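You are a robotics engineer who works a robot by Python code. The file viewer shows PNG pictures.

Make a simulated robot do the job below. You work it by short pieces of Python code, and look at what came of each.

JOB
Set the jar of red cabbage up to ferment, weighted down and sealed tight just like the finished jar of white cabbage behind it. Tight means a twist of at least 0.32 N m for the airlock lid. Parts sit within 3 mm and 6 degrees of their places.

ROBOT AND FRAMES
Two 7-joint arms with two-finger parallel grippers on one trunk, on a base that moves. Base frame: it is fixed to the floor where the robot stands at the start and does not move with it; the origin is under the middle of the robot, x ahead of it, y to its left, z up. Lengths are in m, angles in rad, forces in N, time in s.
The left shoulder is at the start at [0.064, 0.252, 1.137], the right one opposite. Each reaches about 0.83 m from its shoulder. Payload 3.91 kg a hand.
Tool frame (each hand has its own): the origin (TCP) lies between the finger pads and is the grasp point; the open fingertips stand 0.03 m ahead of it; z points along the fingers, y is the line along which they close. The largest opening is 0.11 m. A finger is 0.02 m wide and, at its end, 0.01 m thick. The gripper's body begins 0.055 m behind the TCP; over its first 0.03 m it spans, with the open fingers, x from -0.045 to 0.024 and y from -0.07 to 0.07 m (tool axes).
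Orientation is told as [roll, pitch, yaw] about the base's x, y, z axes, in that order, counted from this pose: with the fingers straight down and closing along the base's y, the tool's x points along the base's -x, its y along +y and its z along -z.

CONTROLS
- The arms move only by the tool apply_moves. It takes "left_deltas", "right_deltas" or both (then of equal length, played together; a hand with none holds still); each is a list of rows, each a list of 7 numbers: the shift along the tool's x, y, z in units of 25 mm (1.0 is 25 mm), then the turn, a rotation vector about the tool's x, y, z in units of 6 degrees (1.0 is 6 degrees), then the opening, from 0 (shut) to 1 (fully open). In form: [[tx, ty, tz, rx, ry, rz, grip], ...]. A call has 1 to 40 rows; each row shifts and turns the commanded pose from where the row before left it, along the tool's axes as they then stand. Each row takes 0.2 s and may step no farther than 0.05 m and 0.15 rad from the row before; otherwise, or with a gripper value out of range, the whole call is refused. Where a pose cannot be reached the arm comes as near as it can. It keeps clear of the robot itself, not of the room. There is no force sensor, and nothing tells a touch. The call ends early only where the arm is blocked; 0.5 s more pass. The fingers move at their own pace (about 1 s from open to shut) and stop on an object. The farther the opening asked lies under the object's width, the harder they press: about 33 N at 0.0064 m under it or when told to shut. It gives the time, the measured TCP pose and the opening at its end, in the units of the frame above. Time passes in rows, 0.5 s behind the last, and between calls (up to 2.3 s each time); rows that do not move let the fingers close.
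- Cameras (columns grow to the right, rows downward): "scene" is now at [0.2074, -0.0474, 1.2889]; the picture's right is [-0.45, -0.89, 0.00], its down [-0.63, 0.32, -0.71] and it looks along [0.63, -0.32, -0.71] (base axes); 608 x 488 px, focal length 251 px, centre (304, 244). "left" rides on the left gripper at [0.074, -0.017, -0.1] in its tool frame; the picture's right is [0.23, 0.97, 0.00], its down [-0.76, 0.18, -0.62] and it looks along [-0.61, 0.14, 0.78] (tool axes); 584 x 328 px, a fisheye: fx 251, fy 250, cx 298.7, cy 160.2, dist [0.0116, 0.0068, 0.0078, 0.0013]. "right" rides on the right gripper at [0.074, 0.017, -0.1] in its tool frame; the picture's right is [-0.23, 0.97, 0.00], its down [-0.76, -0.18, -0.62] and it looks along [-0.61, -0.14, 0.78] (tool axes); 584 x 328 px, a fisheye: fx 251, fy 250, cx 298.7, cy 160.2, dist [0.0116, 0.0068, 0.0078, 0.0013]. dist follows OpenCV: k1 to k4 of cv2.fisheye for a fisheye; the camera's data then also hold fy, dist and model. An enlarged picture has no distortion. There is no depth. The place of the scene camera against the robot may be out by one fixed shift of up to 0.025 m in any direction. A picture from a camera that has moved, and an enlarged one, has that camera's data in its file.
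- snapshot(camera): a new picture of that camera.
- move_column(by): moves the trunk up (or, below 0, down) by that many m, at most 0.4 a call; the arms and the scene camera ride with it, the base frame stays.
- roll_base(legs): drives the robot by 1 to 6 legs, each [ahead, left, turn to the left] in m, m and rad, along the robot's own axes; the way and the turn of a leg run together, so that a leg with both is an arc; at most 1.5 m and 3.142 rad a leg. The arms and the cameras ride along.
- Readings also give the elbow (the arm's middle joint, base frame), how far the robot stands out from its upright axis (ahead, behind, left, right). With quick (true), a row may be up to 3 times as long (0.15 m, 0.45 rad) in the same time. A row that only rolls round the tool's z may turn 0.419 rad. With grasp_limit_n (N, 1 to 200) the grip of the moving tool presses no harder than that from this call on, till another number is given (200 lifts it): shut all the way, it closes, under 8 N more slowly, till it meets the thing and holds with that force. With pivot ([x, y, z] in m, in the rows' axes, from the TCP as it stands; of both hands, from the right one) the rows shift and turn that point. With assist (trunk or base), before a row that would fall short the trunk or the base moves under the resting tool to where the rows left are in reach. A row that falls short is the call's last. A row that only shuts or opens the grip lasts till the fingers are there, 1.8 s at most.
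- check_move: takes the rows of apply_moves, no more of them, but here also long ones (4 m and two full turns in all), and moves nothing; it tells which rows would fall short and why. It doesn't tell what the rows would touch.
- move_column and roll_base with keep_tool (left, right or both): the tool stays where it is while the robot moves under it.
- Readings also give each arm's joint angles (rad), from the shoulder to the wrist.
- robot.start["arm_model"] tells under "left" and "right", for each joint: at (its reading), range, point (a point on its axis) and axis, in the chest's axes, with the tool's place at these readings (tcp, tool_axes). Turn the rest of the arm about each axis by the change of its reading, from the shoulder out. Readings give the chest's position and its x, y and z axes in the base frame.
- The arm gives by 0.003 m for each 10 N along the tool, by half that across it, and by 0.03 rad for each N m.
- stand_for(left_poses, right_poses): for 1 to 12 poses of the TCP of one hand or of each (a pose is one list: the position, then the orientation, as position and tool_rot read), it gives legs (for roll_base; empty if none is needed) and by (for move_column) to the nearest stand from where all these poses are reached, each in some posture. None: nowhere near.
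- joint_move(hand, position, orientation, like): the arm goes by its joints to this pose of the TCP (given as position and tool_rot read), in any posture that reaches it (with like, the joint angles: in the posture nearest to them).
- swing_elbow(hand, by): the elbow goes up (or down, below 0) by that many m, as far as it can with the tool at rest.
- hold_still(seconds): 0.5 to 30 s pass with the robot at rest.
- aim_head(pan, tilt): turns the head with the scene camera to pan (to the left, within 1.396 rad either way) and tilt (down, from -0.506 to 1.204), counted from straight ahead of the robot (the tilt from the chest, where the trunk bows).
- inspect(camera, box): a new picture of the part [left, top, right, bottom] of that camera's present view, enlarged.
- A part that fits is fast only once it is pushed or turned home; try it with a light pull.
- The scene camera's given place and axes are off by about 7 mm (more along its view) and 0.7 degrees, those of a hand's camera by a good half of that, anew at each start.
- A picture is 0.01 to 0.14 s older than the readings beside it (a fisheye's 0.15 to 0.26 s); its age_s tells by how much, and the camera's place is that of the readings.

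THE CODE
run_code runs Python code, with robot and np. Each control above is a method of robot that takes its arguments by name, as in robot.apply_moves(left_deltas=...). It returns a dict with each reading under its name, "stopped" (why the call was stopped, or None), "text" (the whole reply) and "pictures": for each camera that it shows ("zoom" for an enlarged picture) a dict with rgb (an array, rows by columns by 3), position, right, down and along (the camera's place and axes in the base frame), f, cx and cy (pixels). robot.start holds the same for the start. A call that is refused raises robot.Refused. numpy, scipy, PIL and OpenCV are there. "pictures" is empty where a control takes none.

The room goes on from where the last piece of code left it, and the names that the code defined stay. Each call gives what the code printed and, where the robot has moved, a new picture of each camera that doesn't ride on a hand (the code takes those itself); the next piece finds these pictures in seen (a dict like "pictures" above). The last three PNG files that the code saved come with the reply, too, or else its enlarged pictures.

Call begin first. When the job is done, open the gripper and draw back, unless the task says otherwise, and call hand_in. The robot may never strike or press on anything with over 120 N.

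Request:
begin()

```text
The code runs in /workdir/runs/start0.
time_s: 0.0
left_position: [0.4319, -0.001, 1.1654]
left_tool_rot: [0.0, -0.001, 0.001]
left_opening: 0.11
left_joint angles: [2.32, 0.169, -1.244, 1.559, 1.864, -1.934, 1.491]
left_elbow: [0.3802, 0.2802, 1.2401]
right_position: [0.3407, -0.4351, 1.2006]
right_tool_rot: [0.002, -0.003, 0.0]
right_opening: 0.11
right_joint angles: [0.635, 2.049, 0.3, 1.915, 2.196, -1.813, 0.457]
right_elbow: [0.063, -0.5438, 1.2993]
trunk travel left (down, up): [-0.4, 0.114]
robot x, y, heading: [-0.0021, 0.0007, -0.004]
stands out: [0.482, 0.291, 0.348, 0.622]
chest position: [0.0465, 0.0003, 1.1445]
chest axes: [[0.8926, 0.0, -0.4508], [0.0, 1.0, 0.0], [0.4508, 0.0, 0.8926]]
head pan, tilt: [-0.469, 0.787]
at 0 s; pictures: scene
```

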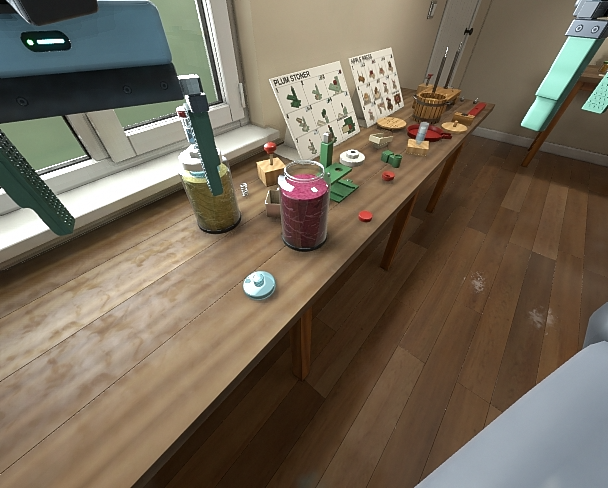

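```python
import json
print(robot.start.keys())
print(robot.start['arm_model'])
p=robot.start['pictures']['scene']
print({k:v for k,v in p.items() if k!='rgb'})
from PIL import Image
def save(pic,name,scale=1):
    im=Image.fromarray(np.asarray(pic['rgb']).astype(np.uint8))
    if scale!=1: im=im.resize((int(im.width*scale),int(im.height*scale)),Image.LANCZOS)
    im.save(name)
r=robot.inspect(camera='scene',box=[150,90,400,310]); save(r['pictures']['zoom'],'a.png')
print({k:v for k,v in r['pictures']['zoom'].items() if k!='rgb'})
r=robot.snapshot(camera='left'); save(r['pictures']['left'],'b.png',2)
r=robot.snapshot(camera='right'); save(r['pictures']['right'],'c.png',2)
```

```text
dict_keys(['stopped', 'text', 'time_s', 'left_position', 'left_tool_rot', 'left_opening', 'left_joint angles', 'left_elbow', 'right_position', 'right_tool_rot', 'right_opening', 'right_joint angles', 'right_elbow', 'trunk travel left (down, up)', 'robot x, y, heading', 'stands out', 'chest position', 'chest axes', 'head pan, tilt', 'pictures', 'arm_model'])
{'left': {'at': [2.32042, 0.16947, -1.24512, 1.55928, 1.86401, -1.9333, 1.49121], 'range': [[-1.15192, 2.96706], [-0.40143, 2.56563], [-2.56563, 2.56563], [0.03491, 2.51327], [-2.86234, 2.86234], [-2.00713, 2.00713], [-3.00197, 3.00197]], 'point': [[0.02, 0.182, 0.0], [0.02, 0.252, 0.0], [0.092, 0.2688, 0.067], [0.2571, 0.2801, 0.2338], [0.2696, 0.1939, 0.2883], [0.2503, -0.0008, 0.3615], [0.2751, -0.0008, 0.3125]], 'axis': [[0.0, -1.0, 0.0], [-0.6813, 0.0, 0.732], [-0.7215, -0.1686, -0.6716], [0.685, -0.3153, -0.6568], [0.0927, 0.9319, -0.3507], [-0.8897, -0.0805, -0.4493], [-0.4508, 0.0003, 0.8926]], 'slides': [False, False, False, False, False, False, False], 'tcp': [0.3359, -0.0009, 0.1919], 'tool_axes': [[-0.8926, -0.001, -0.4508],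 [-0.0008, 1.0, -0.0007], [0.4508, -0.0003, -0.8926]]}, 'right': {'at': [0.63565, 2.04971, 0.30055, 1.91515, 2.19615, -1.81287, 0.45658], 'range': [[-1.15192, 2.96706], [-0.40143, 2.56563], [-2.56563, 2.56563], [0.03491, 2.51327], [-2.86234, 2.86234], [-2.00713, 2.00713], [-3.00197, 3.00197]], 'point': [[0.02, -0.182, 0.0], [0.02, -0.252, 0.0], [-0.0073, -0.3406, 0.037], [-0.0527, -0.5433, 0.1468], [0.0116, -0.5249, 0.2248], [0.1514, -0.4354, 0.3518], [0.1762, -0.4355, 0.3027]], 'axis': [[0.0, -1.0, 0.0], [-0.8047, 0.0, -0.5936], [-0.2735, -0.8875, 0.3708], [-0.7415, 0.4401, 0.5064], [0.669, 0.4281, 0.6076], [0.3931, -0.8976, 0.1996], [0.452, -0.0004, -0.892]], 'slides': [False, False, False, False, False, False, False], 'tcp': [0.2372, -0.4355, 0.1823], 'tool_axes': [[-0.892, 0.0001, -0.452], [0.0003, 1.0, -0.0003], [0.452, -0.0004, -0.892]]}}
{'position': array([ 0.2074, -0.0474,  1.2889]), 'right': array([-0.453 , -0.8915,  0.    ]), 'down': array([-0.6315,  0.3208, -0.7059]), 'along': array([ 0.6293, -0.3198, -0.7083]), 'f': 250.7, 'cx': 304.0, 'cy': 244.0, 'age_s': 0.028}
{'position': array([ 0.2074, -0.0474,  1.2889]), 'right': array([-0.453 , -0.8915,  0.    ]), 'down': array([-0.6315,  0.3208, -0.7059]), 'along': array([ 0.6293, -0.3198, -0.7083]), 'f': 556.0, 'cx': 368.3, 'cy': 341.6, 'age_s': 0.028}
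at 0 s; pictures: a.png, b.png, c.png
```

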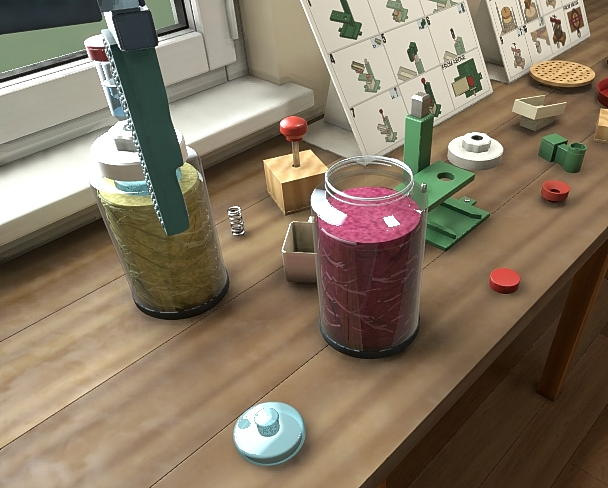

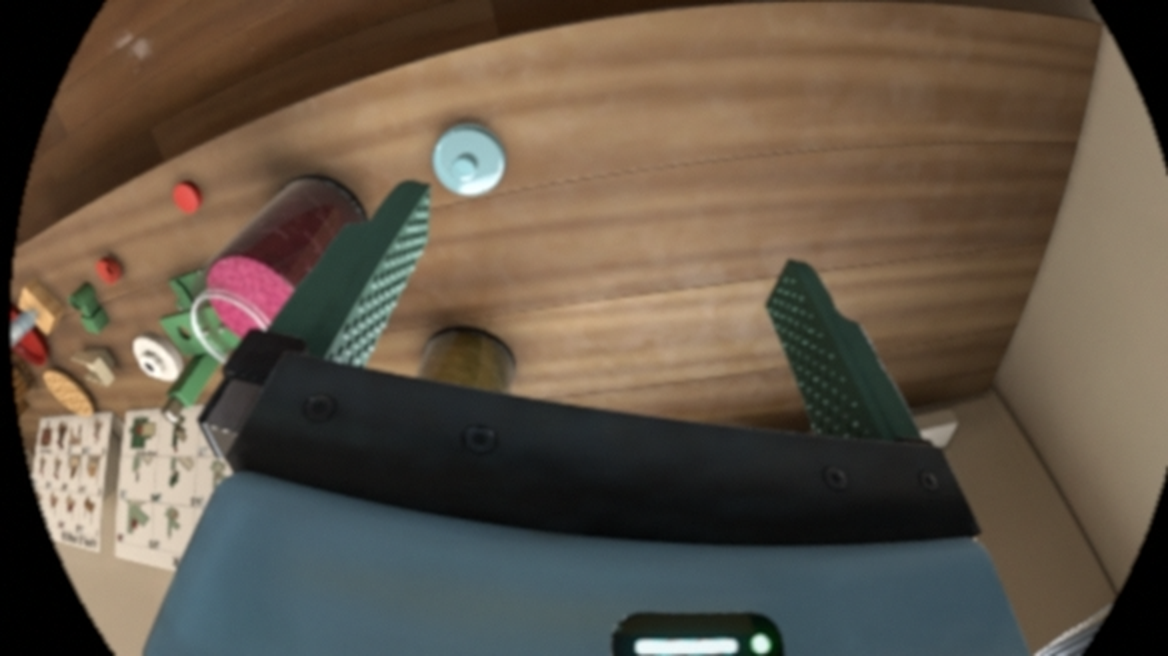

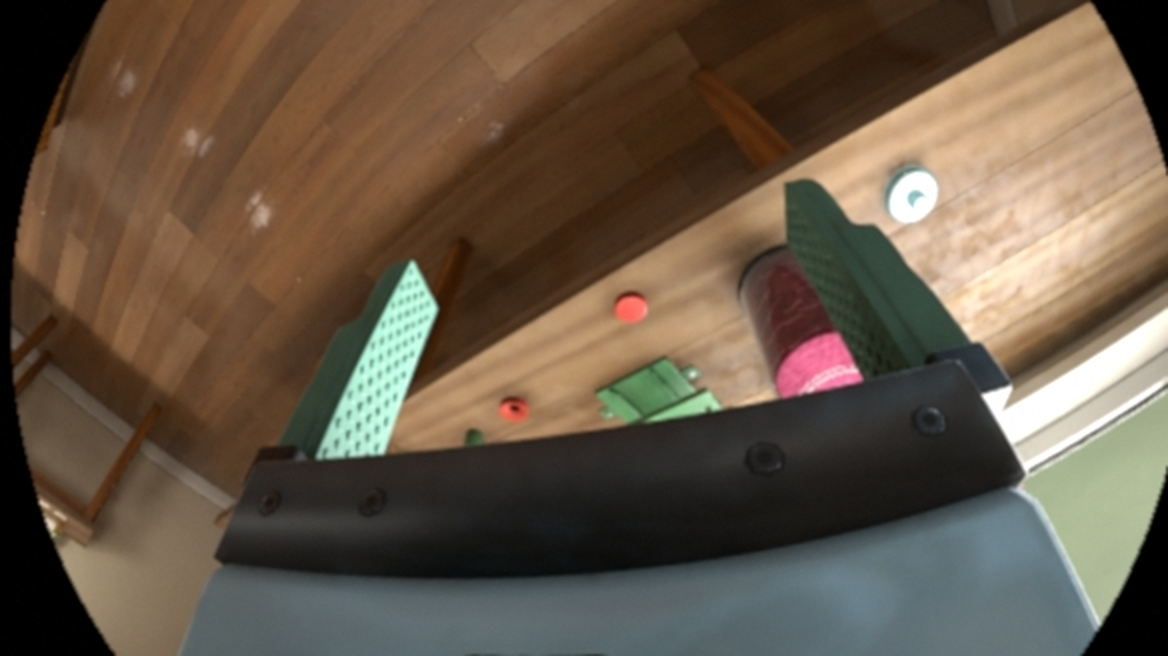

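```python
from scipy.spatial.transform import Rotation as Rot
import cv2
np.set_printoptions(precision=4,suppress=True,linewidth=160)
R0=np.diag([-1.,1,-1])
def rpy2R(rpy): return Rot.from_euler('xyz',rpy).as_matrix()@R0
def R2rpy(R): return Rot.from_matrix(R@R0.T).as_euler('xyz')
S={}
def upd(r):
    for k,v in r.items():
        if k not in('pictures','text'): S[k]=v
    if r.get('stopped'): print('STOPPED:',r['stopped'])
    return r
upd(robot.start)
G={'left':1.0,'right':1.0}
def pose(h): return np.array(S[h+'_position'],float),rpy2R(S[h+'_tool_rot'])
def rows_to(p0,Ra,p1,Rb,g,step=0.03,rstep=0.12,n=None):
    rv=Rot.from_matrix(Ra.T@Rb).as_rotvec()
    if n is None: n=max(1,int(np.ceil(max(np.linalg.norm(p1-p0)/step,np.linalg.norm(rv)/rstep))))
    rows=[];R=Ra.copy();d=(p1-p0)/n
    for i in range(n):
        rows.append(list(R.T@d/0.025)+list(rv/n/np.radians(6))+[g])
        R=R@Rot.from_rotvec(rv/n).as_matrix()
    return [[float(x) for x in r] for r in rows]
def show(h):
    print(h,np.array(S[h+'_position']),np.array(S[h+'_tool_rot']),'open',S[h+'_opening'],'q',S[h+'_joint angles'],'elb',S[h+'_elbow'],'t',S['time_s'])
def go(h,p=None,R=None,g=None,step=0.03,rstep=0.12,pr=True,**kw):
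    p0,Ra=pose(h)
    p=p0 if p is None else np.array(p,float)
    R=Ra if R is None else R
    if g is not None: G[h]=g
    rows=rows_to(p0,Ra,p,R,G[h],step,rstep)
    for i in range(0,len(rows),40):
        r=upd(robot.apply_moves(**{h+'_deltas':rows[i:i+40]},**kw))
        if r['stopped']: break
    if pr: show(h)
    return r
def zoom(cam,box,name=None):
    r=robot.inspect(camera=cam,box=[int(b) for b in box]); z=r['pictures']['zoom']
    if name: save(z,name)
    return z
def snap(cam,name=None,scale=2):
    r=robot.snapshot(camera=cam); z=r['pictures'][cam]
    if name: save(z,name,scale)
    return z
def ray(pic,u,v):
    if pic.get('model') or pic.get('dist') is not None:
        K=np.array([[pic['f'],0,pic['cx']],[0,pic.get('fy',pic['f']),pic['cy']],[0,0,1.]])
        x,y=(u-pic['cx'])/pic['f'],(v-pic['cy'])/pic.get('fy',pic['f'])
        td=np.hypot(x,y);k=pic['dist'];t=td
        for _ in range(20): t=td/(1+k[0]*t**2+k[1]*t**4+k[2]*t**6+k[3]*t**8)
        s=np.sin(t)/max(td,1e-9); d=np.array([x*s,y*s,np.cos(t)])
    else: d=np.array([(u-pic['cx'])/pic['f'],(v-pic['cy'])/pic['f'],1.])
    d=d[0]*np.array(pic['right'])+d[1]*np.array(pic['down'])+d[2]*np.array(pic['along'])
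    return np.array(pic['position'],float),d/np.linalg.norm(d)
def onz(pic,u,v,z):
    o,d=ray(pic,u,v); return o+d*(z-o[2])/d[2]
def proj(pic,P):
    P=np.atleast_2d(P)-np.array(pic['position'])
    x,y,z=P@np.array(pic['right']),P@np.array(pic['down']),P@np.array(pic['along'])
    if pic.get('model') or pic.get('dist') is not None:
        r=np.hypot(x,y);t=np.arctan2(r,z);k=pic['dist']
        td=t*(1+k[0]*t**2+k[1]*t**4+k[2]*t**6+k[3]*t**8)
        return np.stack([pic['cx']+pic['f']*td*x/r,pic['cy']+pic.get('fy',pic['f'])*td*y/r],1)
    return np.stack([pic['cx']+pic['f']*x/z,pic['cy']+pic['f']*y/z],1)
def tri(rs):
    A=np.zeros((3,3));b=np.zeros(3)
    for o,d in rs:
        M=np.eye(3)-np.outer(d,d);A+=M;b+=M@o
    P=np.linalg.solve(A,b)
    return P,[float(np.linalg.norm(np.cross(P-o,d))) for o,d in rs]
L0=snap('left');R0p=snap('right');S0=snap('scene')
print({k:v for k,v in L0.items() if k!='rgb'})
print('weight knob',tri([ray(L0,466/2,166/2),ray(R0p,918/2,198/2),ray(S0,259.5,278)]))
print('red cap',tri([ray(L0,186/2,198/2),ray(R0p,631/2,308/2),ray(S0,365.5,215)]))
r=go('left',p=[0.40,0.25,1.19])
print(r['text'])
z1=zoom('scene',[160,90,270,240],'a.png')
z2=zoom('scene',[250,140,400,260],'b.png')
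z3=zoom('scene',[330,100,460,200],'c.png')
```

```text
{'position': array([ 0.3582, -0.0179,  1.2672]), 'right': array([-0.2271,  0.9739, -0.0019]), 'down': array([0.7623, 0.179 , 0.6219]), 'along': array([ 0.606 ,  0.1398, -0.7831]), 'f': 251.0, 'cx': 298.7, 'cy': 160.2, 'fy': 250.0, 'dist': array([0.0116, 0.0068, 0.0078, 0.0013]), 'model': 'fisheye', 'age_s': 0.235}
weight knob (array([ 0.5418, -0.1065,  0.842 ]), [0.007599118921462222, 0.007702969462533148, 0.011333429214529294])
red cap (array([ 0.633 , -0.4613,  0.8258]), [0.00657598628120505, 0.005576705964116863, 0.009790527805444977])
left [0.3985 0.2522 1.19  ] [-0.003  0.     0.001] open 0.11 q [2.58, 0.909, -1.457, 1.929, 2.1, -1.934, 1.14] elb [0.2587, 0.4961, 1.2527] t 2.3
time_s: 2.3
left_position: [0.3985, 0.2522, 1.19]
left_tool_rot: [-0.003, 0.0, 0.001]
left_opening: 0.11
left_joint angles: [2.58, 0.909, -1.457, 1.929, 2.1, -1.934, 1.14]
left_elbow: [0.2587, 0.4961, 1.2527]
right_position: [0.3406, -0.4349, 1.2008]
right_tool_rot: [0.002, -0.003, 0.0]
right_opening: 0.11
right_joint angles: [0.637, 2.051, 0.302, 1.913, 2.197, -1.815, 0.456]
right_elbow: [0.063, -0.5438, 1.2993]
left joints allow a turn about the tool's z of: [4.189, -1.92]
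trunk travel left (down, up): [-0.4, 0.114]
robot x, y, heading: [-0.0021, 0.0007, -0.004]
stands out: [0.448, 0.291, 0.566, 0.621]
chest position: [0.0455, 0.0007, 1.1449]
chest axes: [[0.892, -0.0001, -0.4519], [0.0, 1.0, -0.0001], [0.4519, 0.0001, 0.892]]
head pan, tilt: [-0.469, 0.787]
at 2 s; pictures: scene, a.png, b.png, c.png
```

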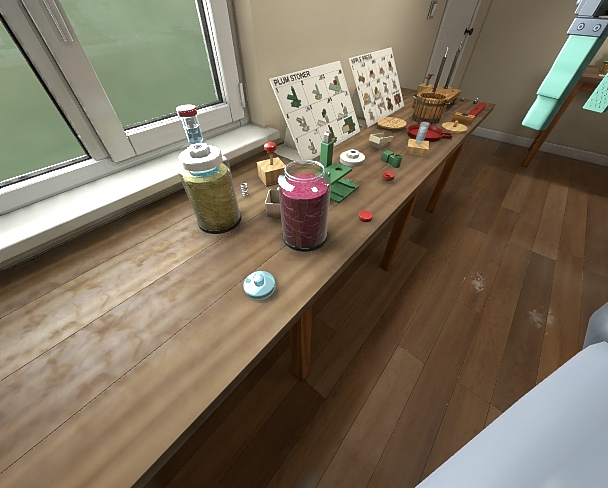

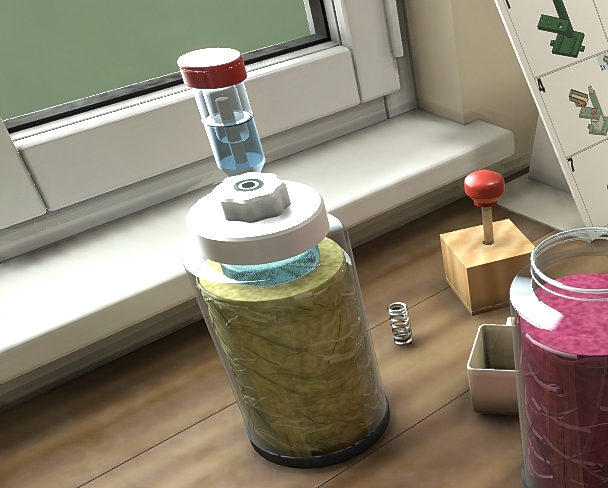

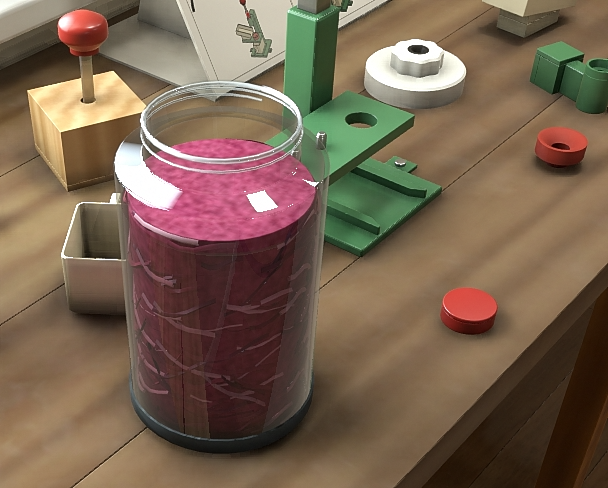

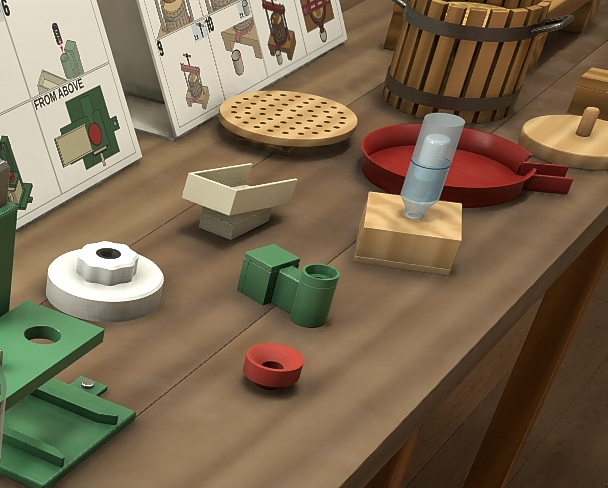

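```python
z1=zoom('scene',[165,98,235,180],'a.png')
z2=zoom('scene',[395,115,450,160],'b.png')
z3=zoom('scene',[230,260,290,310],'c.png')
```

```text
at 2 s; pictures: a.png, b.png, c.png
```

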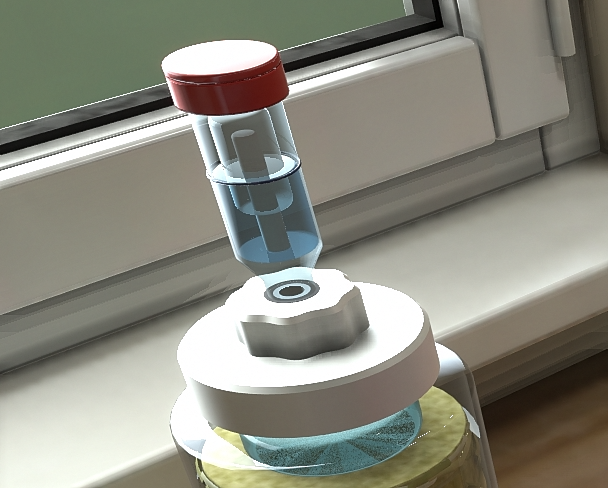

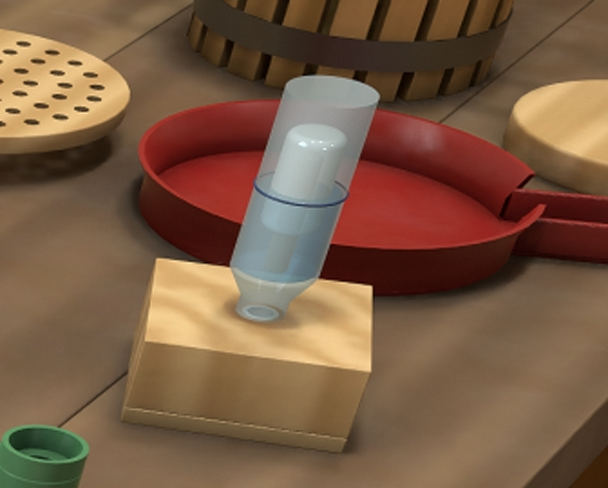

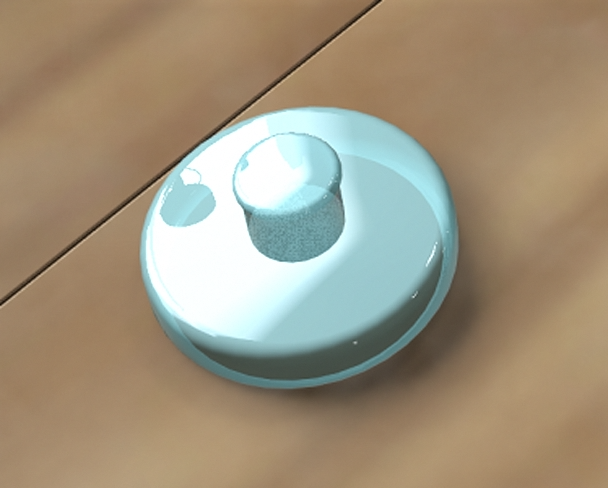

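```python
S0=snap('scene')
for zt in (0.80,0.82):
  print('z',zt)
  for n,(u,v) in dict(edge1=(131,486),edge2=(300,312),edge3=(416,192),edge4=(493,106),back1=(0,268),back2=(280,143),jar=(304,238),wjar=(219,221),weight=(259,288),cap=(365.5,217),lid=(352,161),block=(418,152),leg=(303,330)).items():
    print(n,onz(S0,u,v,zt))
r=upd(robot.aim_head(pan=-1.3,tilt=0.7)); save(r['pictures']['scene'],'a.png')
r=upd(robot.aim_head(pan=0.5,tilt=0.7)); save(r['pictures']['scene'],'b.png')
r=upd(robot.aim_head(pan=-0.4,tilt=0.9)); S1=r['pictures']['scene']
```

```text
z 0.8
edge1 [0.3244 0.1652 0.8   ]
edge2 [ 0.4601 -0.1658  0.8   ]
edge3 [ 0.6925 -0.7288  0.8   ]
edge4 [ 1.1784 -1.8318  0.8   ]
back1 [0.9109 0.4509 0.8   ]
back2 [ 1.2753 -0.466   0.8   ]
jar [ 0.6627 -0.2784  0.8   ]
wjar [ 0.8454 -0.0828  0.8   ]
weight [ 0.5595 -0.1079  0.8   ]
cap [ 0.6603 -0.4896  0.8   ]
lid [ 0.9809 -0.6609  0.8   ]
block [ 0.9197 -0.9631  0.8   ]
leg [ 0.4206 -0.1531  0.8   ]
z 0.82
edge1 [0.3196 0.1565 0.82  ]
edge2 [ 0.4498 -0.1609  0.82  ]
edge3 [ 0.6726 -0.7009  0.82  ]
edge4 [ 1.1386 -1.7587  0.82  ]
back1 [0.8821 0.4305 0.82  ]
back2 [ 1.2316 -0.4488  0.82  ]
jar [ 0.644  -0.2689  0.82  ]
wjar [ 0.8193 -0.0814  0.82  ]
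weight [ 0.5451 -0.1054  0.82  ]
cap [ 0.6418 -0.4714  0.82  ]
lid [ 0.9492 -0.6358  0.82  ]
block [ 0.8905 -0.9256  0.82  ]
leg [ 0.4119 -0.1488  0.82  ]
Traceback (most recent call last):
  File "code4", line 7, in <module>
    r=upd(robot.aim_head(pan=-1.3,tilt=0.7)); save(r['pictures']['scene'],'a.png')
                                                   ~~~~~~~~~~~~~^^^^^^^^^
KeyError: 'scene'
at 4 s; pictures: scene
```

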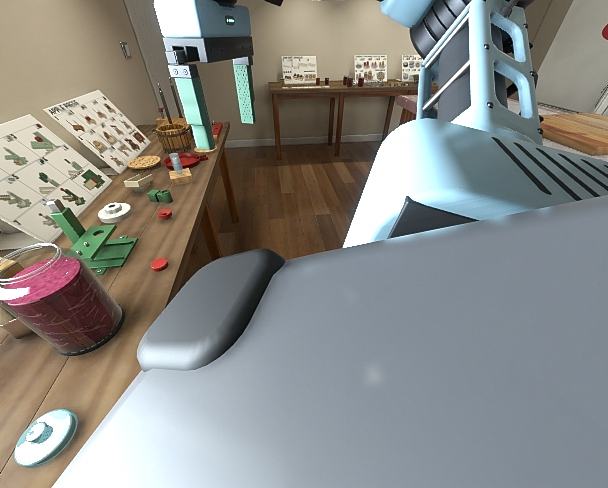

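```python
S2=seen['scene']
def head(pan,tilt,name=None):
    upd(robot.aim_head(pan=pan,tilt=tilt)); return snap('scene',name,1)
Sa=head(0.9,0.8,'a.png')
Sb=head(0.0,1.2,'b.png')
Sc=head(-0.7,0.6,'c.png')
for s in (S0,S2,Sa,Sb,Sc): print(s['position'])
```

```text
[ 0.2077 -0.0472  1.288 ]
[ 0.1438 -0.1063  1.2972]
[0.1789 0.0815 1.2869]
[0.1823 0.     1.2518]
[ 0.2031 -0.0745  1.3084]
at 9 s; pictures: scene, a.png, b.png, c.png
```

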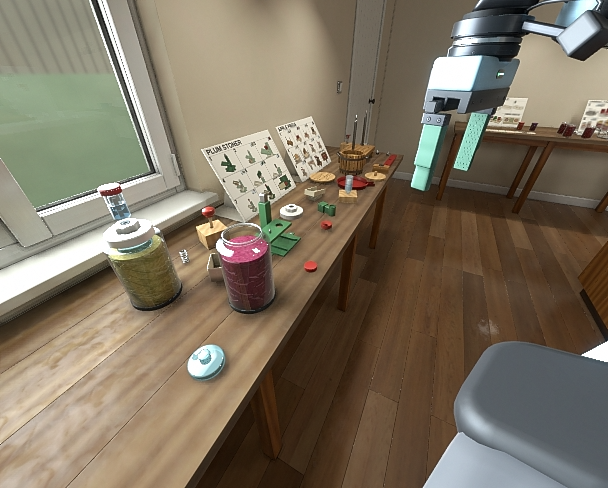

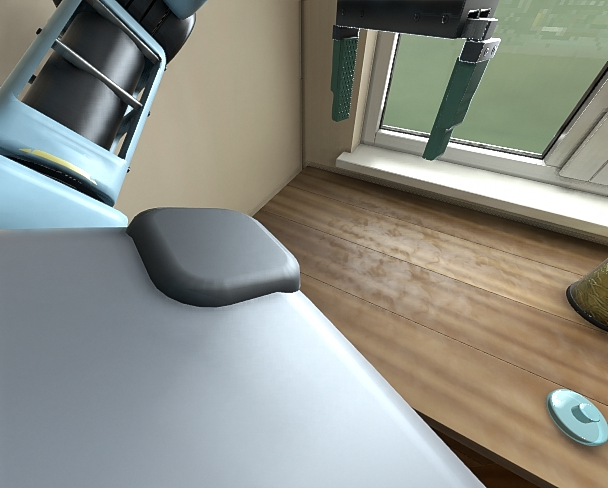

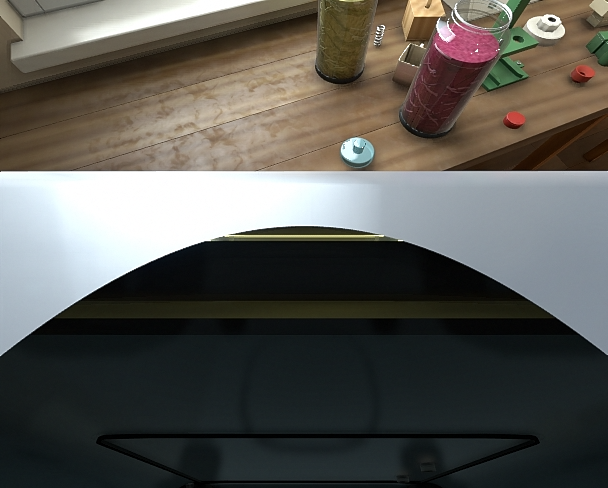

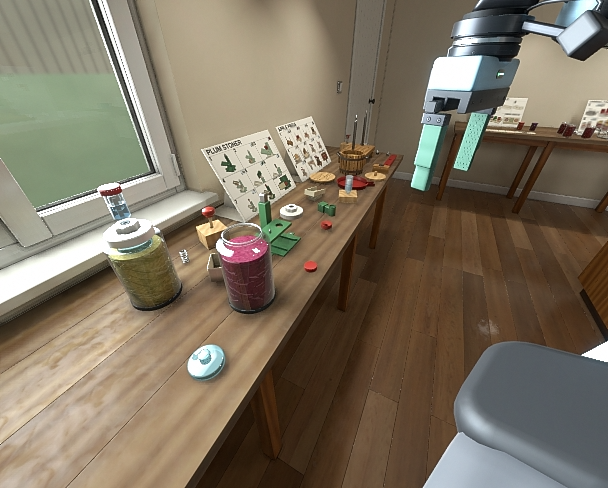

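```python
r=upd(robot.roll_base(legs=[[-0.05,-0.02,0],[0,0,0.408],[0,-0.58,0]]))
print(r['text'])
Sd=head(0.0,0.75,'a.png')
```

```text
STOPPED: stopped in leg 2: the robot was blocked (the scanner: something stands in an arm's way); the commanded pose is now the measured one
time_s: 12.9
left_position: [0.3291, 0.2611, 1.1897]
left_tool_rot: [0.0, -0.001, 0.076]
left_opening: 0.11
left_joint angles: [2.581, 0.908, -1.459, 1.929, 2.1, -1.936, 1.141]
left_elbow: [0.17, 0.4953, 1.2554]
right_position: [0.3223, -0.4281, 1.2009]
right_tool_rot: [0.0, -0.002, 0.076]
right_opening: 0.11
right_joint angles: [0.637, 2.051, 0.302, 1.913, 2.197, -1.815, 0.456]
right_elbow: [0.0532, -0.5578, 1.2985]
trunk travel left (down, up): [-0.399, 0.115]
robot x, y, heading: [-0.0514, -0.0205, 0.077]
stands out: [0.448, 0.291, 0.565, 0.621]
chest position: [-0.0043, -0.0169, 1.145]
chest axes: [[0.8894, 0.0677, -0.452], [-0.0759, 0.9971, 0.0], [0.4507, 0.0343, 0.892]]
head pan, tilt: [-0.698, 0.602]
stopped in leg 2: the robot was blocked (the scanner: something stands in an arm's way); the commanded pose is now the measured one
at 14 s; pictures: scene, a.png
```

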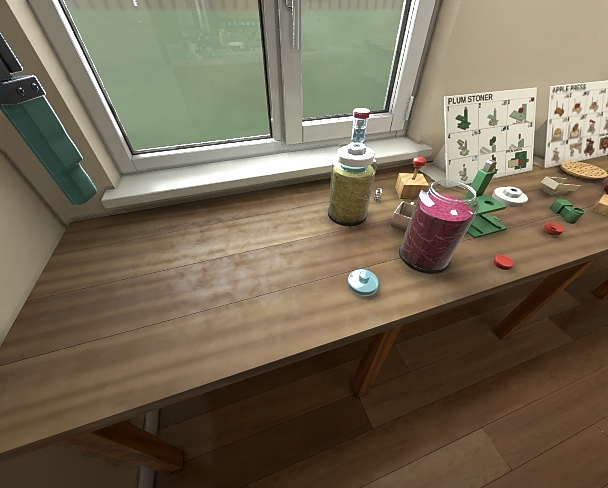

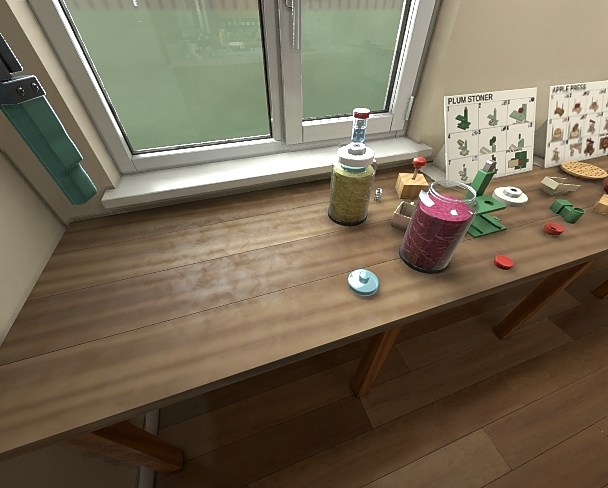

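```python
TH=0.404
ed=np.array([np.cos(TH),np.sin(TH),0]); es=np.array([-np.sin(TH),np.cos(TH),0]); ez=np.array([0,0,1.])
def ds(P): P=np.array(P); return np.array([P@ed,P@es,P[2]])
def W(d,s,z): return d*ed+s*es+z*ez
for n,(u,v) in dict(corner=(67,222),wall=(0,345),e1=(0,457),e2=(400,321),e3=(606,250)).items(): print(n,ds(onz(Sd,u,v,0.82)))
print('elbow',ds(S['left_elbow']))
def drive(d,s,th=None):
    x,y,h=S['robot x, y, heading']; dv=W(d,s,0)[:2]-[x,y]
    legs=[[float(dv@[np.cos(h),np.sin(h)]),float(dv@[-np.sin(h),np.cos(h)]),0.]]
    if np.linalg.norm(dv)<0.003: legs=[]
    if th is not None and abs(th-h)>0.005: legs.append([0,0,float(th-h)])
    r=upd(robot.roll_base(legs=legs))
    x,y,h=S['robot x, y, heading']; print('base ds',ds([x,y,0]),h)
    return r
drive(-0.06,-0.58,TH)
Se=snap('scene','a.png',1)
show('left');show('right')
```

```text
corner [0.9612 0.4201 0.82  ]
wall [0.5534 0.4139 0.82  ]
e1 [0.3493 0.3278 0.82  ]
e2 [ 0.3497 -0.3465  0.82  ]
e3 [ 0.3525 -0.9956  0.82  ]
elbow [0.351  0.3886 1.2554]
base ds [-0.0592 -0.5672  0.    ] 0.401
left [ 0.4391 -0.1631  1.1897] [0.    0.    0.399] open 0.11 q [2.58, 0.908, -1.459, 1.929, 2.1, -1.936, 1.141] elb [0.2166, 0.0122, 1.2581] t 20.7
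right [ 0.6493 -0.8179  1.2014] [-0.002 -0.002  0.399] open 0.11 q [0.637, 2.051, 0.302, 1.913, 2.197, -1.815, 0.456] elb [0.4398, -1.0243, 1.3001] t 20.7
at 21 s; pictures: scene, a.png
```

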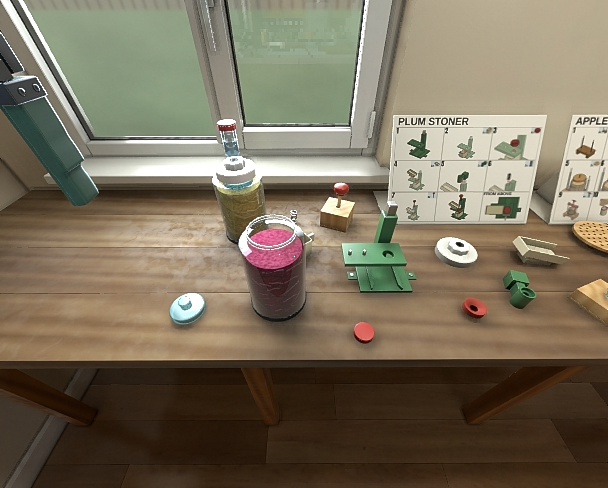

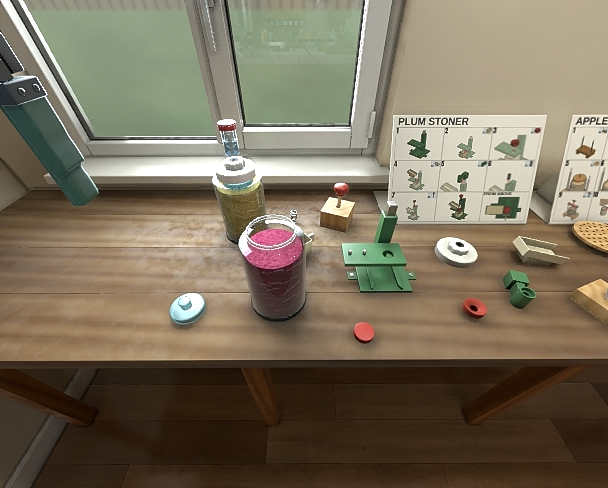

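```python
def Rd(yaw=0,pitch=0,roll=0): return rpy2R([roll,pitch,TH+yaw])
for n,pts in dict(cap=[(S0,365.5,215),(Sd,504,260.5),(Se,364,331)],knob=[(S0,259,277.5),(Sd,364.5,274),(Se,185,300)],
   wcap=[(S0,186.5,107.5),(Sd,361.5,111),(Se,226.5,122)],lidhole=[(S0,353.5,153),(Sd,511.5,190.5),(Se,459.5,243)],
   mouth=[(S0,304,170),(Sd,452,192),(Se,271,232)]).items():
    P,e=tri([ray(*p) for p in pts]); print(n,ds(P),np.round(e,4))
go('left',W(0.46,-0.30,1.10),Rd())
La=snap('left','a.png')
go('left',W(0.46,-0.31,0.94),Rd())
Lb=snap('left','b.png')
```

```text
cap [ 0.4079 -0.6916  0.825 ] [0.0022 0.002  0.0003]
knob [ 0.4671 -0.3221  0.8459] [0.0028 0.0016 0.0014]
wcap [ 0.7306 -0.4086  1.1175] [0.0009 0.0011 0.0007]
lidhole [ 0.6371 -0.9792  0.8445] [0.0048 0.0011 0.0045]
mouth [ 0.496  -0.5152  1.0104] [0.0022 0.0017 0.0008]
left [ 0.5397 -0.0945  1.0989] [0.    0.002 0.399] open 0.11 q [2.36, 0.827, -1.566, 1.641, 1.81, -1.796, 0.841] elb [0.2588, 0.0089, 1.2158] t 22.4
left [ 0.5449 -0.1041  0.9409] [0.001 0.002 0.405] open 0.11 q [2.093, 0.852, -1.681, 1.749, 1.6, -1.501, 0.902] elb [0.2592, 0.0145, 1.1498] t 24.2
at 24 s; pictures: scene, a.png, b.png
```

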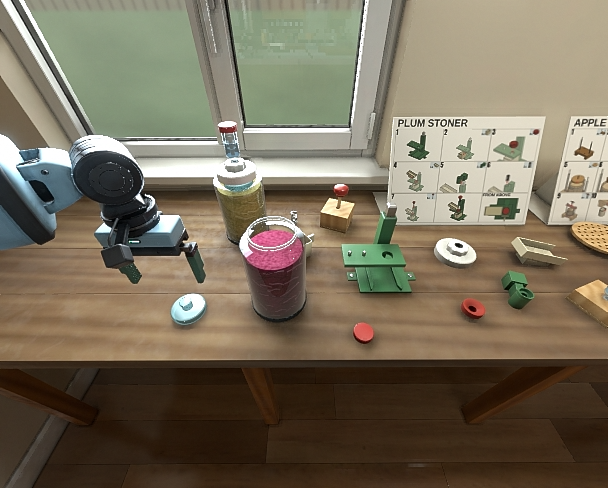

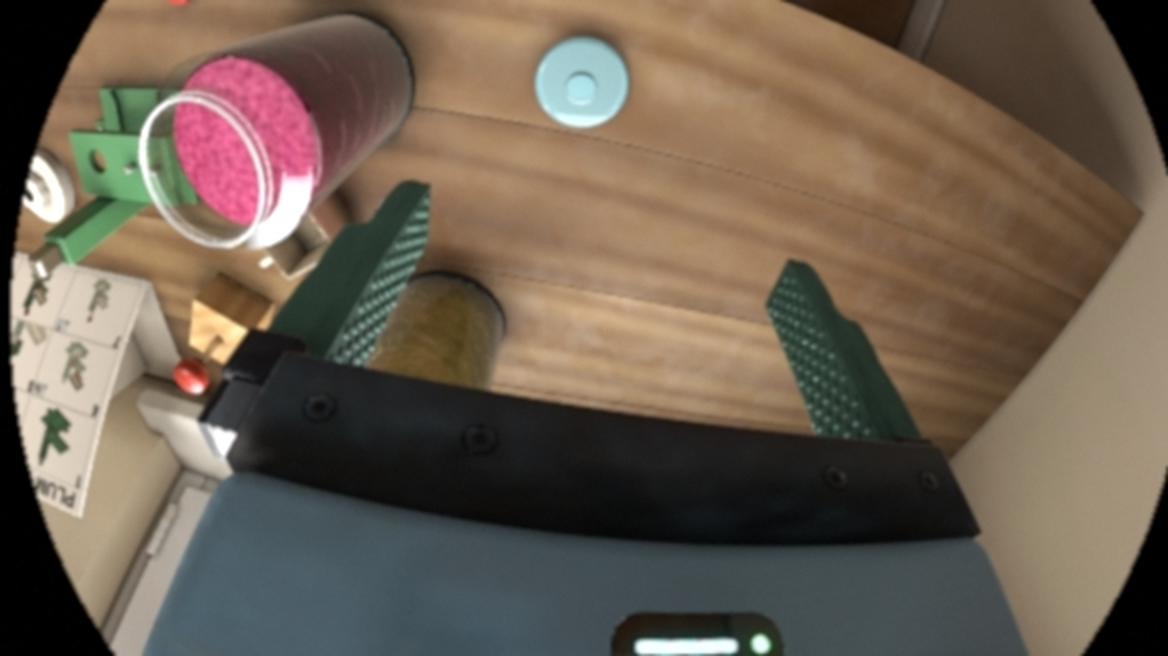

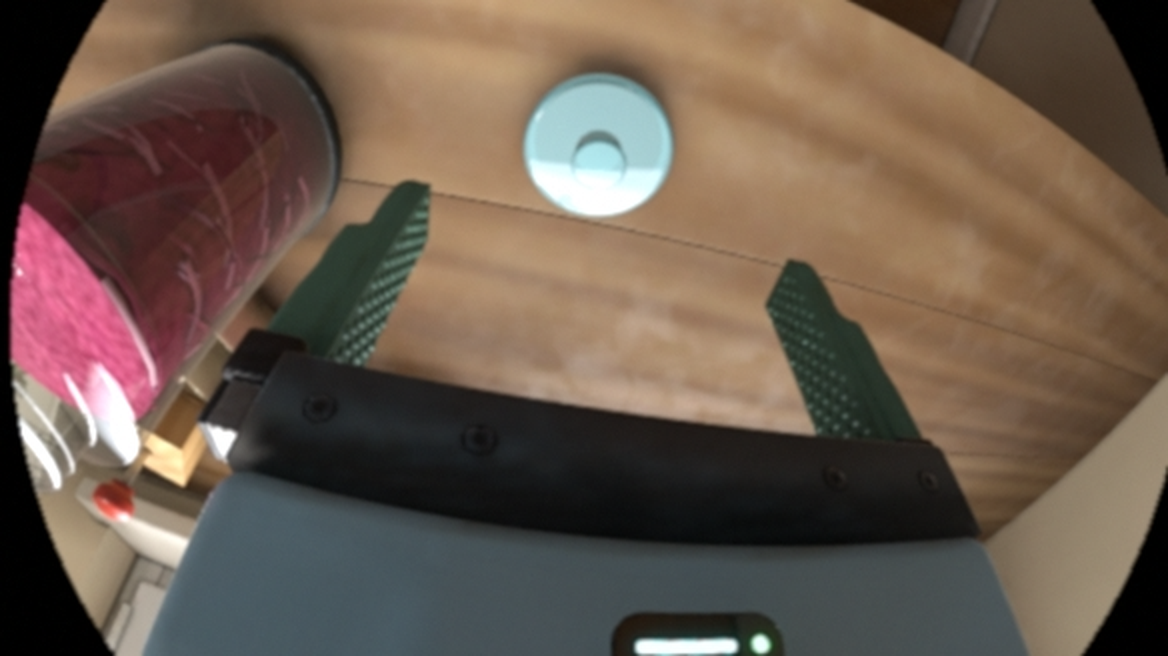

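```python
Lbz=zoom('left',[240,25,360,120],'a.png')
print({k:v for k,v in Lbz.items() if k!='rgb'},Lbz['rgb'].shape)
Lf1=zoom('left',[170,75,250,135],'b.png')
Lf2=zoom('left',[360,115,440,175],'c.png')
p,R=pose('left')
for sy,pic in((-1,Lf1),(1,Lf2)):
    print(proj(pic,[p+R@np.array([sx*0.01,sy*yy,0.03]) for sx in(-1,1) for yy in (0.055,0.065)]))
```

```text
{'position': array([ 0.4852, -0.1493,  1.0419]), 'right': array([-0.5948,  0.8038, -0.0008]), 'down': array([0.6298, 0.4667, 0.6209]), 'along': array([ 0.4994,  0.3689, -0.7839]), 'f': 1083.3, 'cx': 285.4, 'cy': 710.5, 'age_s': 0.211} (584, 584, 3)
[[320.25   405.6817]
 [214.4252 384.4859]
 [321.257  213.2125]
 [205.8646 188.0642]]
[[107.3487 349.0017]
 [192.7977 366.1164]
 [192.4512 192.3589]
 [283.9092 212.2911]]
at 24 s; pictures: a.png, b.png, c.png
```

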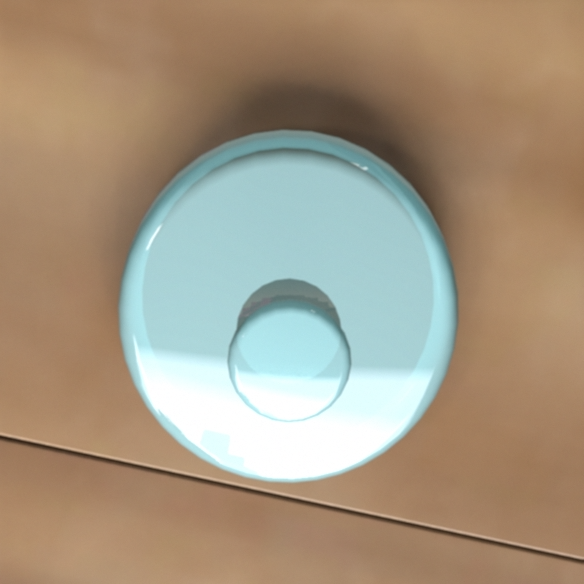

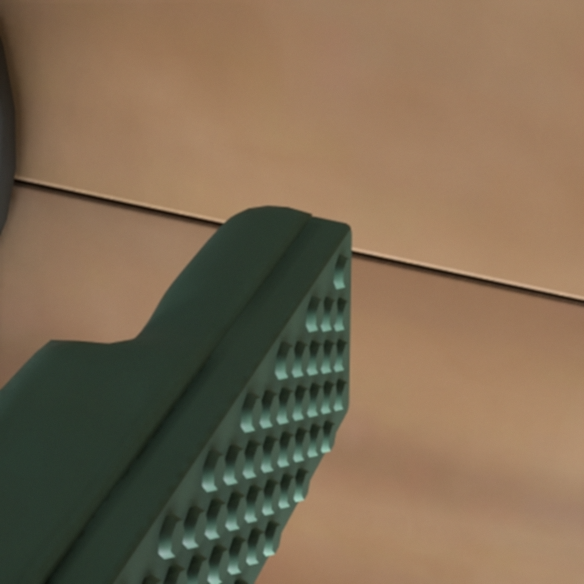

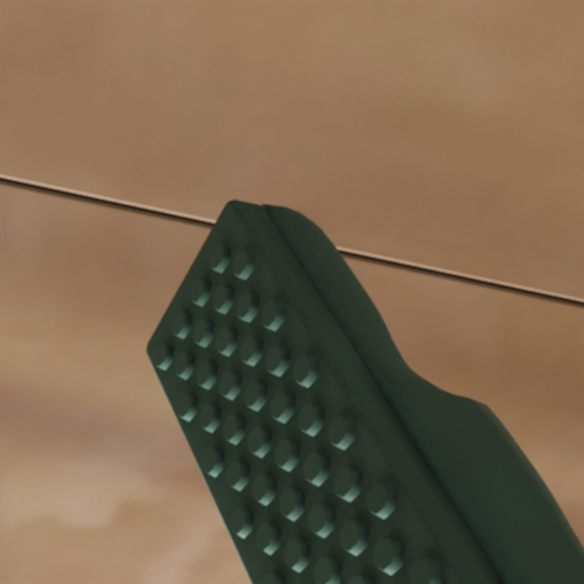

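```python
def look(cam,P,half,name=None,base=None):
    """enlarged picture about world point P; half = half size in m"""
    b=base if base is not None else snap(cam)
    uv=proj(b,P)[0]; dist=np.linalg.norm(np.array(P)-b['position'])
    hp=max(8,b['f']*half/dist)
    H,Wd=b['rgb'].shape[:2]
    box=[max(0,uv[0]-hp),max(0,uv[1]-hp),min(Wd,uv[0]+hp),min(H,uv[1]+hp)]
    z=zoom(cam,box,name); z['cam']=cam
    if cam!='scene': z['tool']=pose(cam)
    return z
def sheet(pics,name,n=3,w=400):
    ims=[cv2.resize(np.asarray(p['rgb'] if isinstance(p,dict) else p).astype(np.uint8),(w,w),interpolation=cv2.INTER_AREA) for p in pics]
    while len(ims)%n: ims.append(np.zeros_like(ims[0]))
    Image.fromarray(np.vstack([np.hstack(ims[i:i+n]) for i in range(0,len(ims),n)])).save(name)
for z in (Lbz,Lf1,Lf2): z['cam']='left'; z['tool']=pose('left')
Pw=W(0.463,-0.316,0.825)
calL=[Lbz]
for (dd,ss,zz,yaw,pit) in [(0,0,0.93,-0.8,0),(0,0.02,0.93,0.8,0),(0,0.0,0.93,1.6,0),(0,0.03,1.05,1.6,0),(-0.03,0.05,1.05,0,0),(-0.05,0.0,0.93,0,-0.6),(0.0,0.03,0.93,0,0.25)]:
    r=go('left',Pw*[1,1,0]+W(dd,ss,zz),Rd(yaw,pit),rstep=0.14)
    if r['stopped']: break
    calL.append(look('left',Pw,0.05))
sheet(calL,'a.png',4,300)
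```

```text
left [ 0.5514 -0.1068  0.9326] [ 0.    -0.005 -0.397] open 0.11 q [2.072, 0.834, -1.674, 1.731, 1.583, -1.487, 0.101] elb [0.2689, 0.0135, 1.1478] t 25.8
left [ 0.543  -0.0903  0.9276] [ 0.005 -0.001  1.211] open 0.11 q [2.047, 0.867, -1.676, 1.726, 1.567, -1.484, 1.674] elb [0.2561, 0.0182, 1.1465] t 28.7
left [ 0.55   -0.1081  0.9292] [0.002 0.    2.004] open 0.11 q [2.072, 0.834, -1.677, 1.742, 1.581, -1.489, 2.512] elb [0.2685, 0.0154, 1.143] t 30.3
left [ 0.5352 -0.0819  1.0538] [-0.004  0.001  2.002] open 0.11 q [2.244, 0.881, -1.58, 1.698, 1.728, -1.707, 2.431] elb [0.2461, 0.018, 1.1948] t 32.1
left [ 0.5047 -0.0744  1.0469] [-0.002 -0.003  0.404] open 0.11 q [2.192, 0.979, -1.506, 1.806, 1.707, -1.74, 0.848] elb [0.2204, 0.0268, 1.1802] t 35.1
left [ 0.5012 -0.1279  0.9329] [-0.003 -0.601  0.409] open 0.11 q [1.948, 1.114, -1.644, 2.354, 0.845, -1.325, 1.356] elb [0.1799, 0.0399, 1.1195] t 36.6
left [ 0.5419 -0.0808  0.9275] [0.005 0.255 0.398] open 0.11 q [2.012, 0.778, -1.606, 1.497, 1.721, -1.712, 0.728] elb [0.2853, 0.0077, 1.1283] t 38.4
at 38 s; pictures: scene, a.png
```

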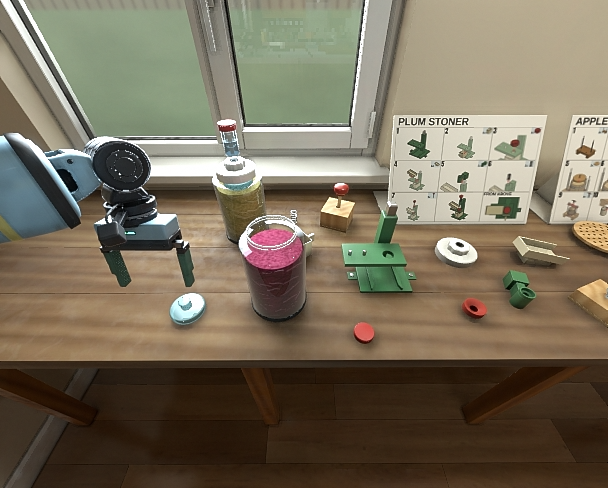

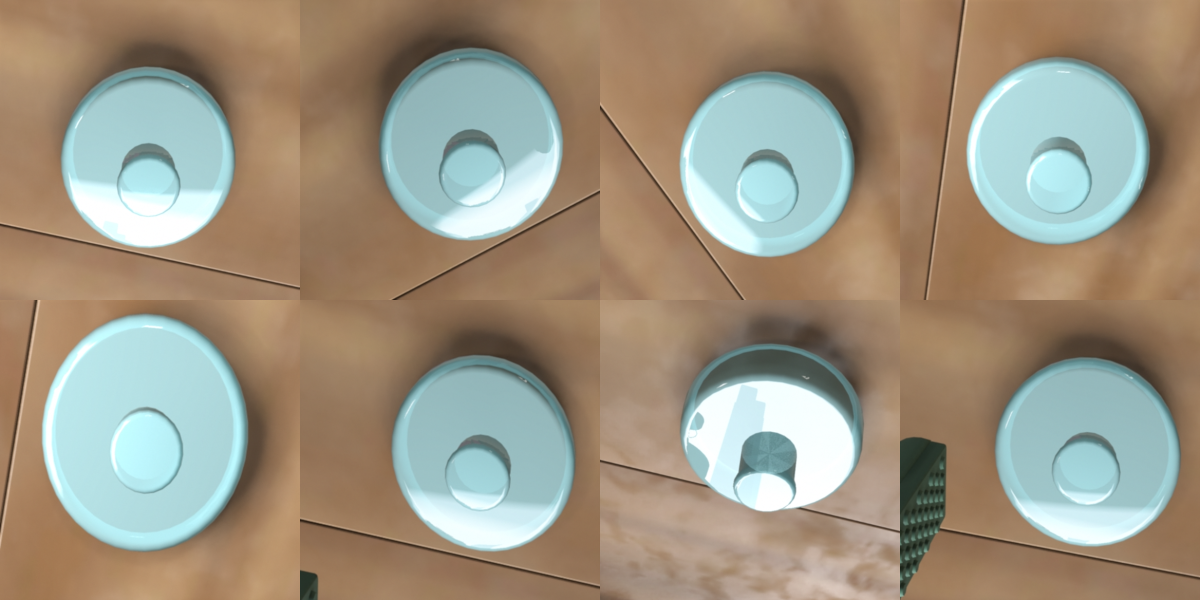

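```python
r=robot.snapshot(camera='left'); print(r['text']); print(r['pictures']['left']['position'], calL[-1]['position'])
r=upd(robot.hold_still(seconds=0.5)); show('left')
r=robot.snapshot(camera='left'); print(r['pictures']['left']['position'])
r=upd(robot.hold_still(seconds=0.5)); show('left')
r=upd(robot.apply_moves(left_deltas=[[0,0,0,0,0,0,1]])); show('left')
print(ds(S['left_position']))
for z in calL:
    p,R=z['tool']; print(R.T@(z['position']-p))
```

```text
taken
[ 0.5069 -0.1151  1.0432] [ 0.5069 -0.1151  1.0432]
left [ 0.5414 -0.0808  0.9274] [0.007 0.253 0.398] open 0.11 q [2.012, 0.78, -1.606, 1.501, 1.717, -1.71, 0.73] elb [0.2865, 0.0032, 1.1286] t 38.9
[ 0.5046 -0.1153  1.0435]
left [ 0.5411 -0.0796  0.9276] [0.007 0.252 0.398] open 0.11 q [2.012, 0.78, -1.606, 1.503, 1.717, -1.71, 0.73] elb [0.2865, 0.0032, 1.1286] t 39.4
left [ 0.5411 -0.0796  0.9276] [0.007 0.252 0.398] open 0.11 q [2.012, 0.78, -1.606, 1.503, 1.717, -1.71, 0.73] elb [0.2865, 0.0032, 1.1286] t 39.6
[ 0.4662 -0.2859  0.9276]
[ 0.0729 -0.0179 -0.1009]
[ 0.0712 -0.017  -0.1005]
[ 0.0731 -0.0182 -0.1011]
[ 0.0745 -0.0153 -0.1013]
[ 0.0739 -0.0186 -0.1003]
[ 0.0736 -0.0169 -0.1013]
[ 0.0737 -0.0173 -0.1001]
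[ 0.0733 -0.0176 -0.1006]
at 40 s; pictures: scene
```

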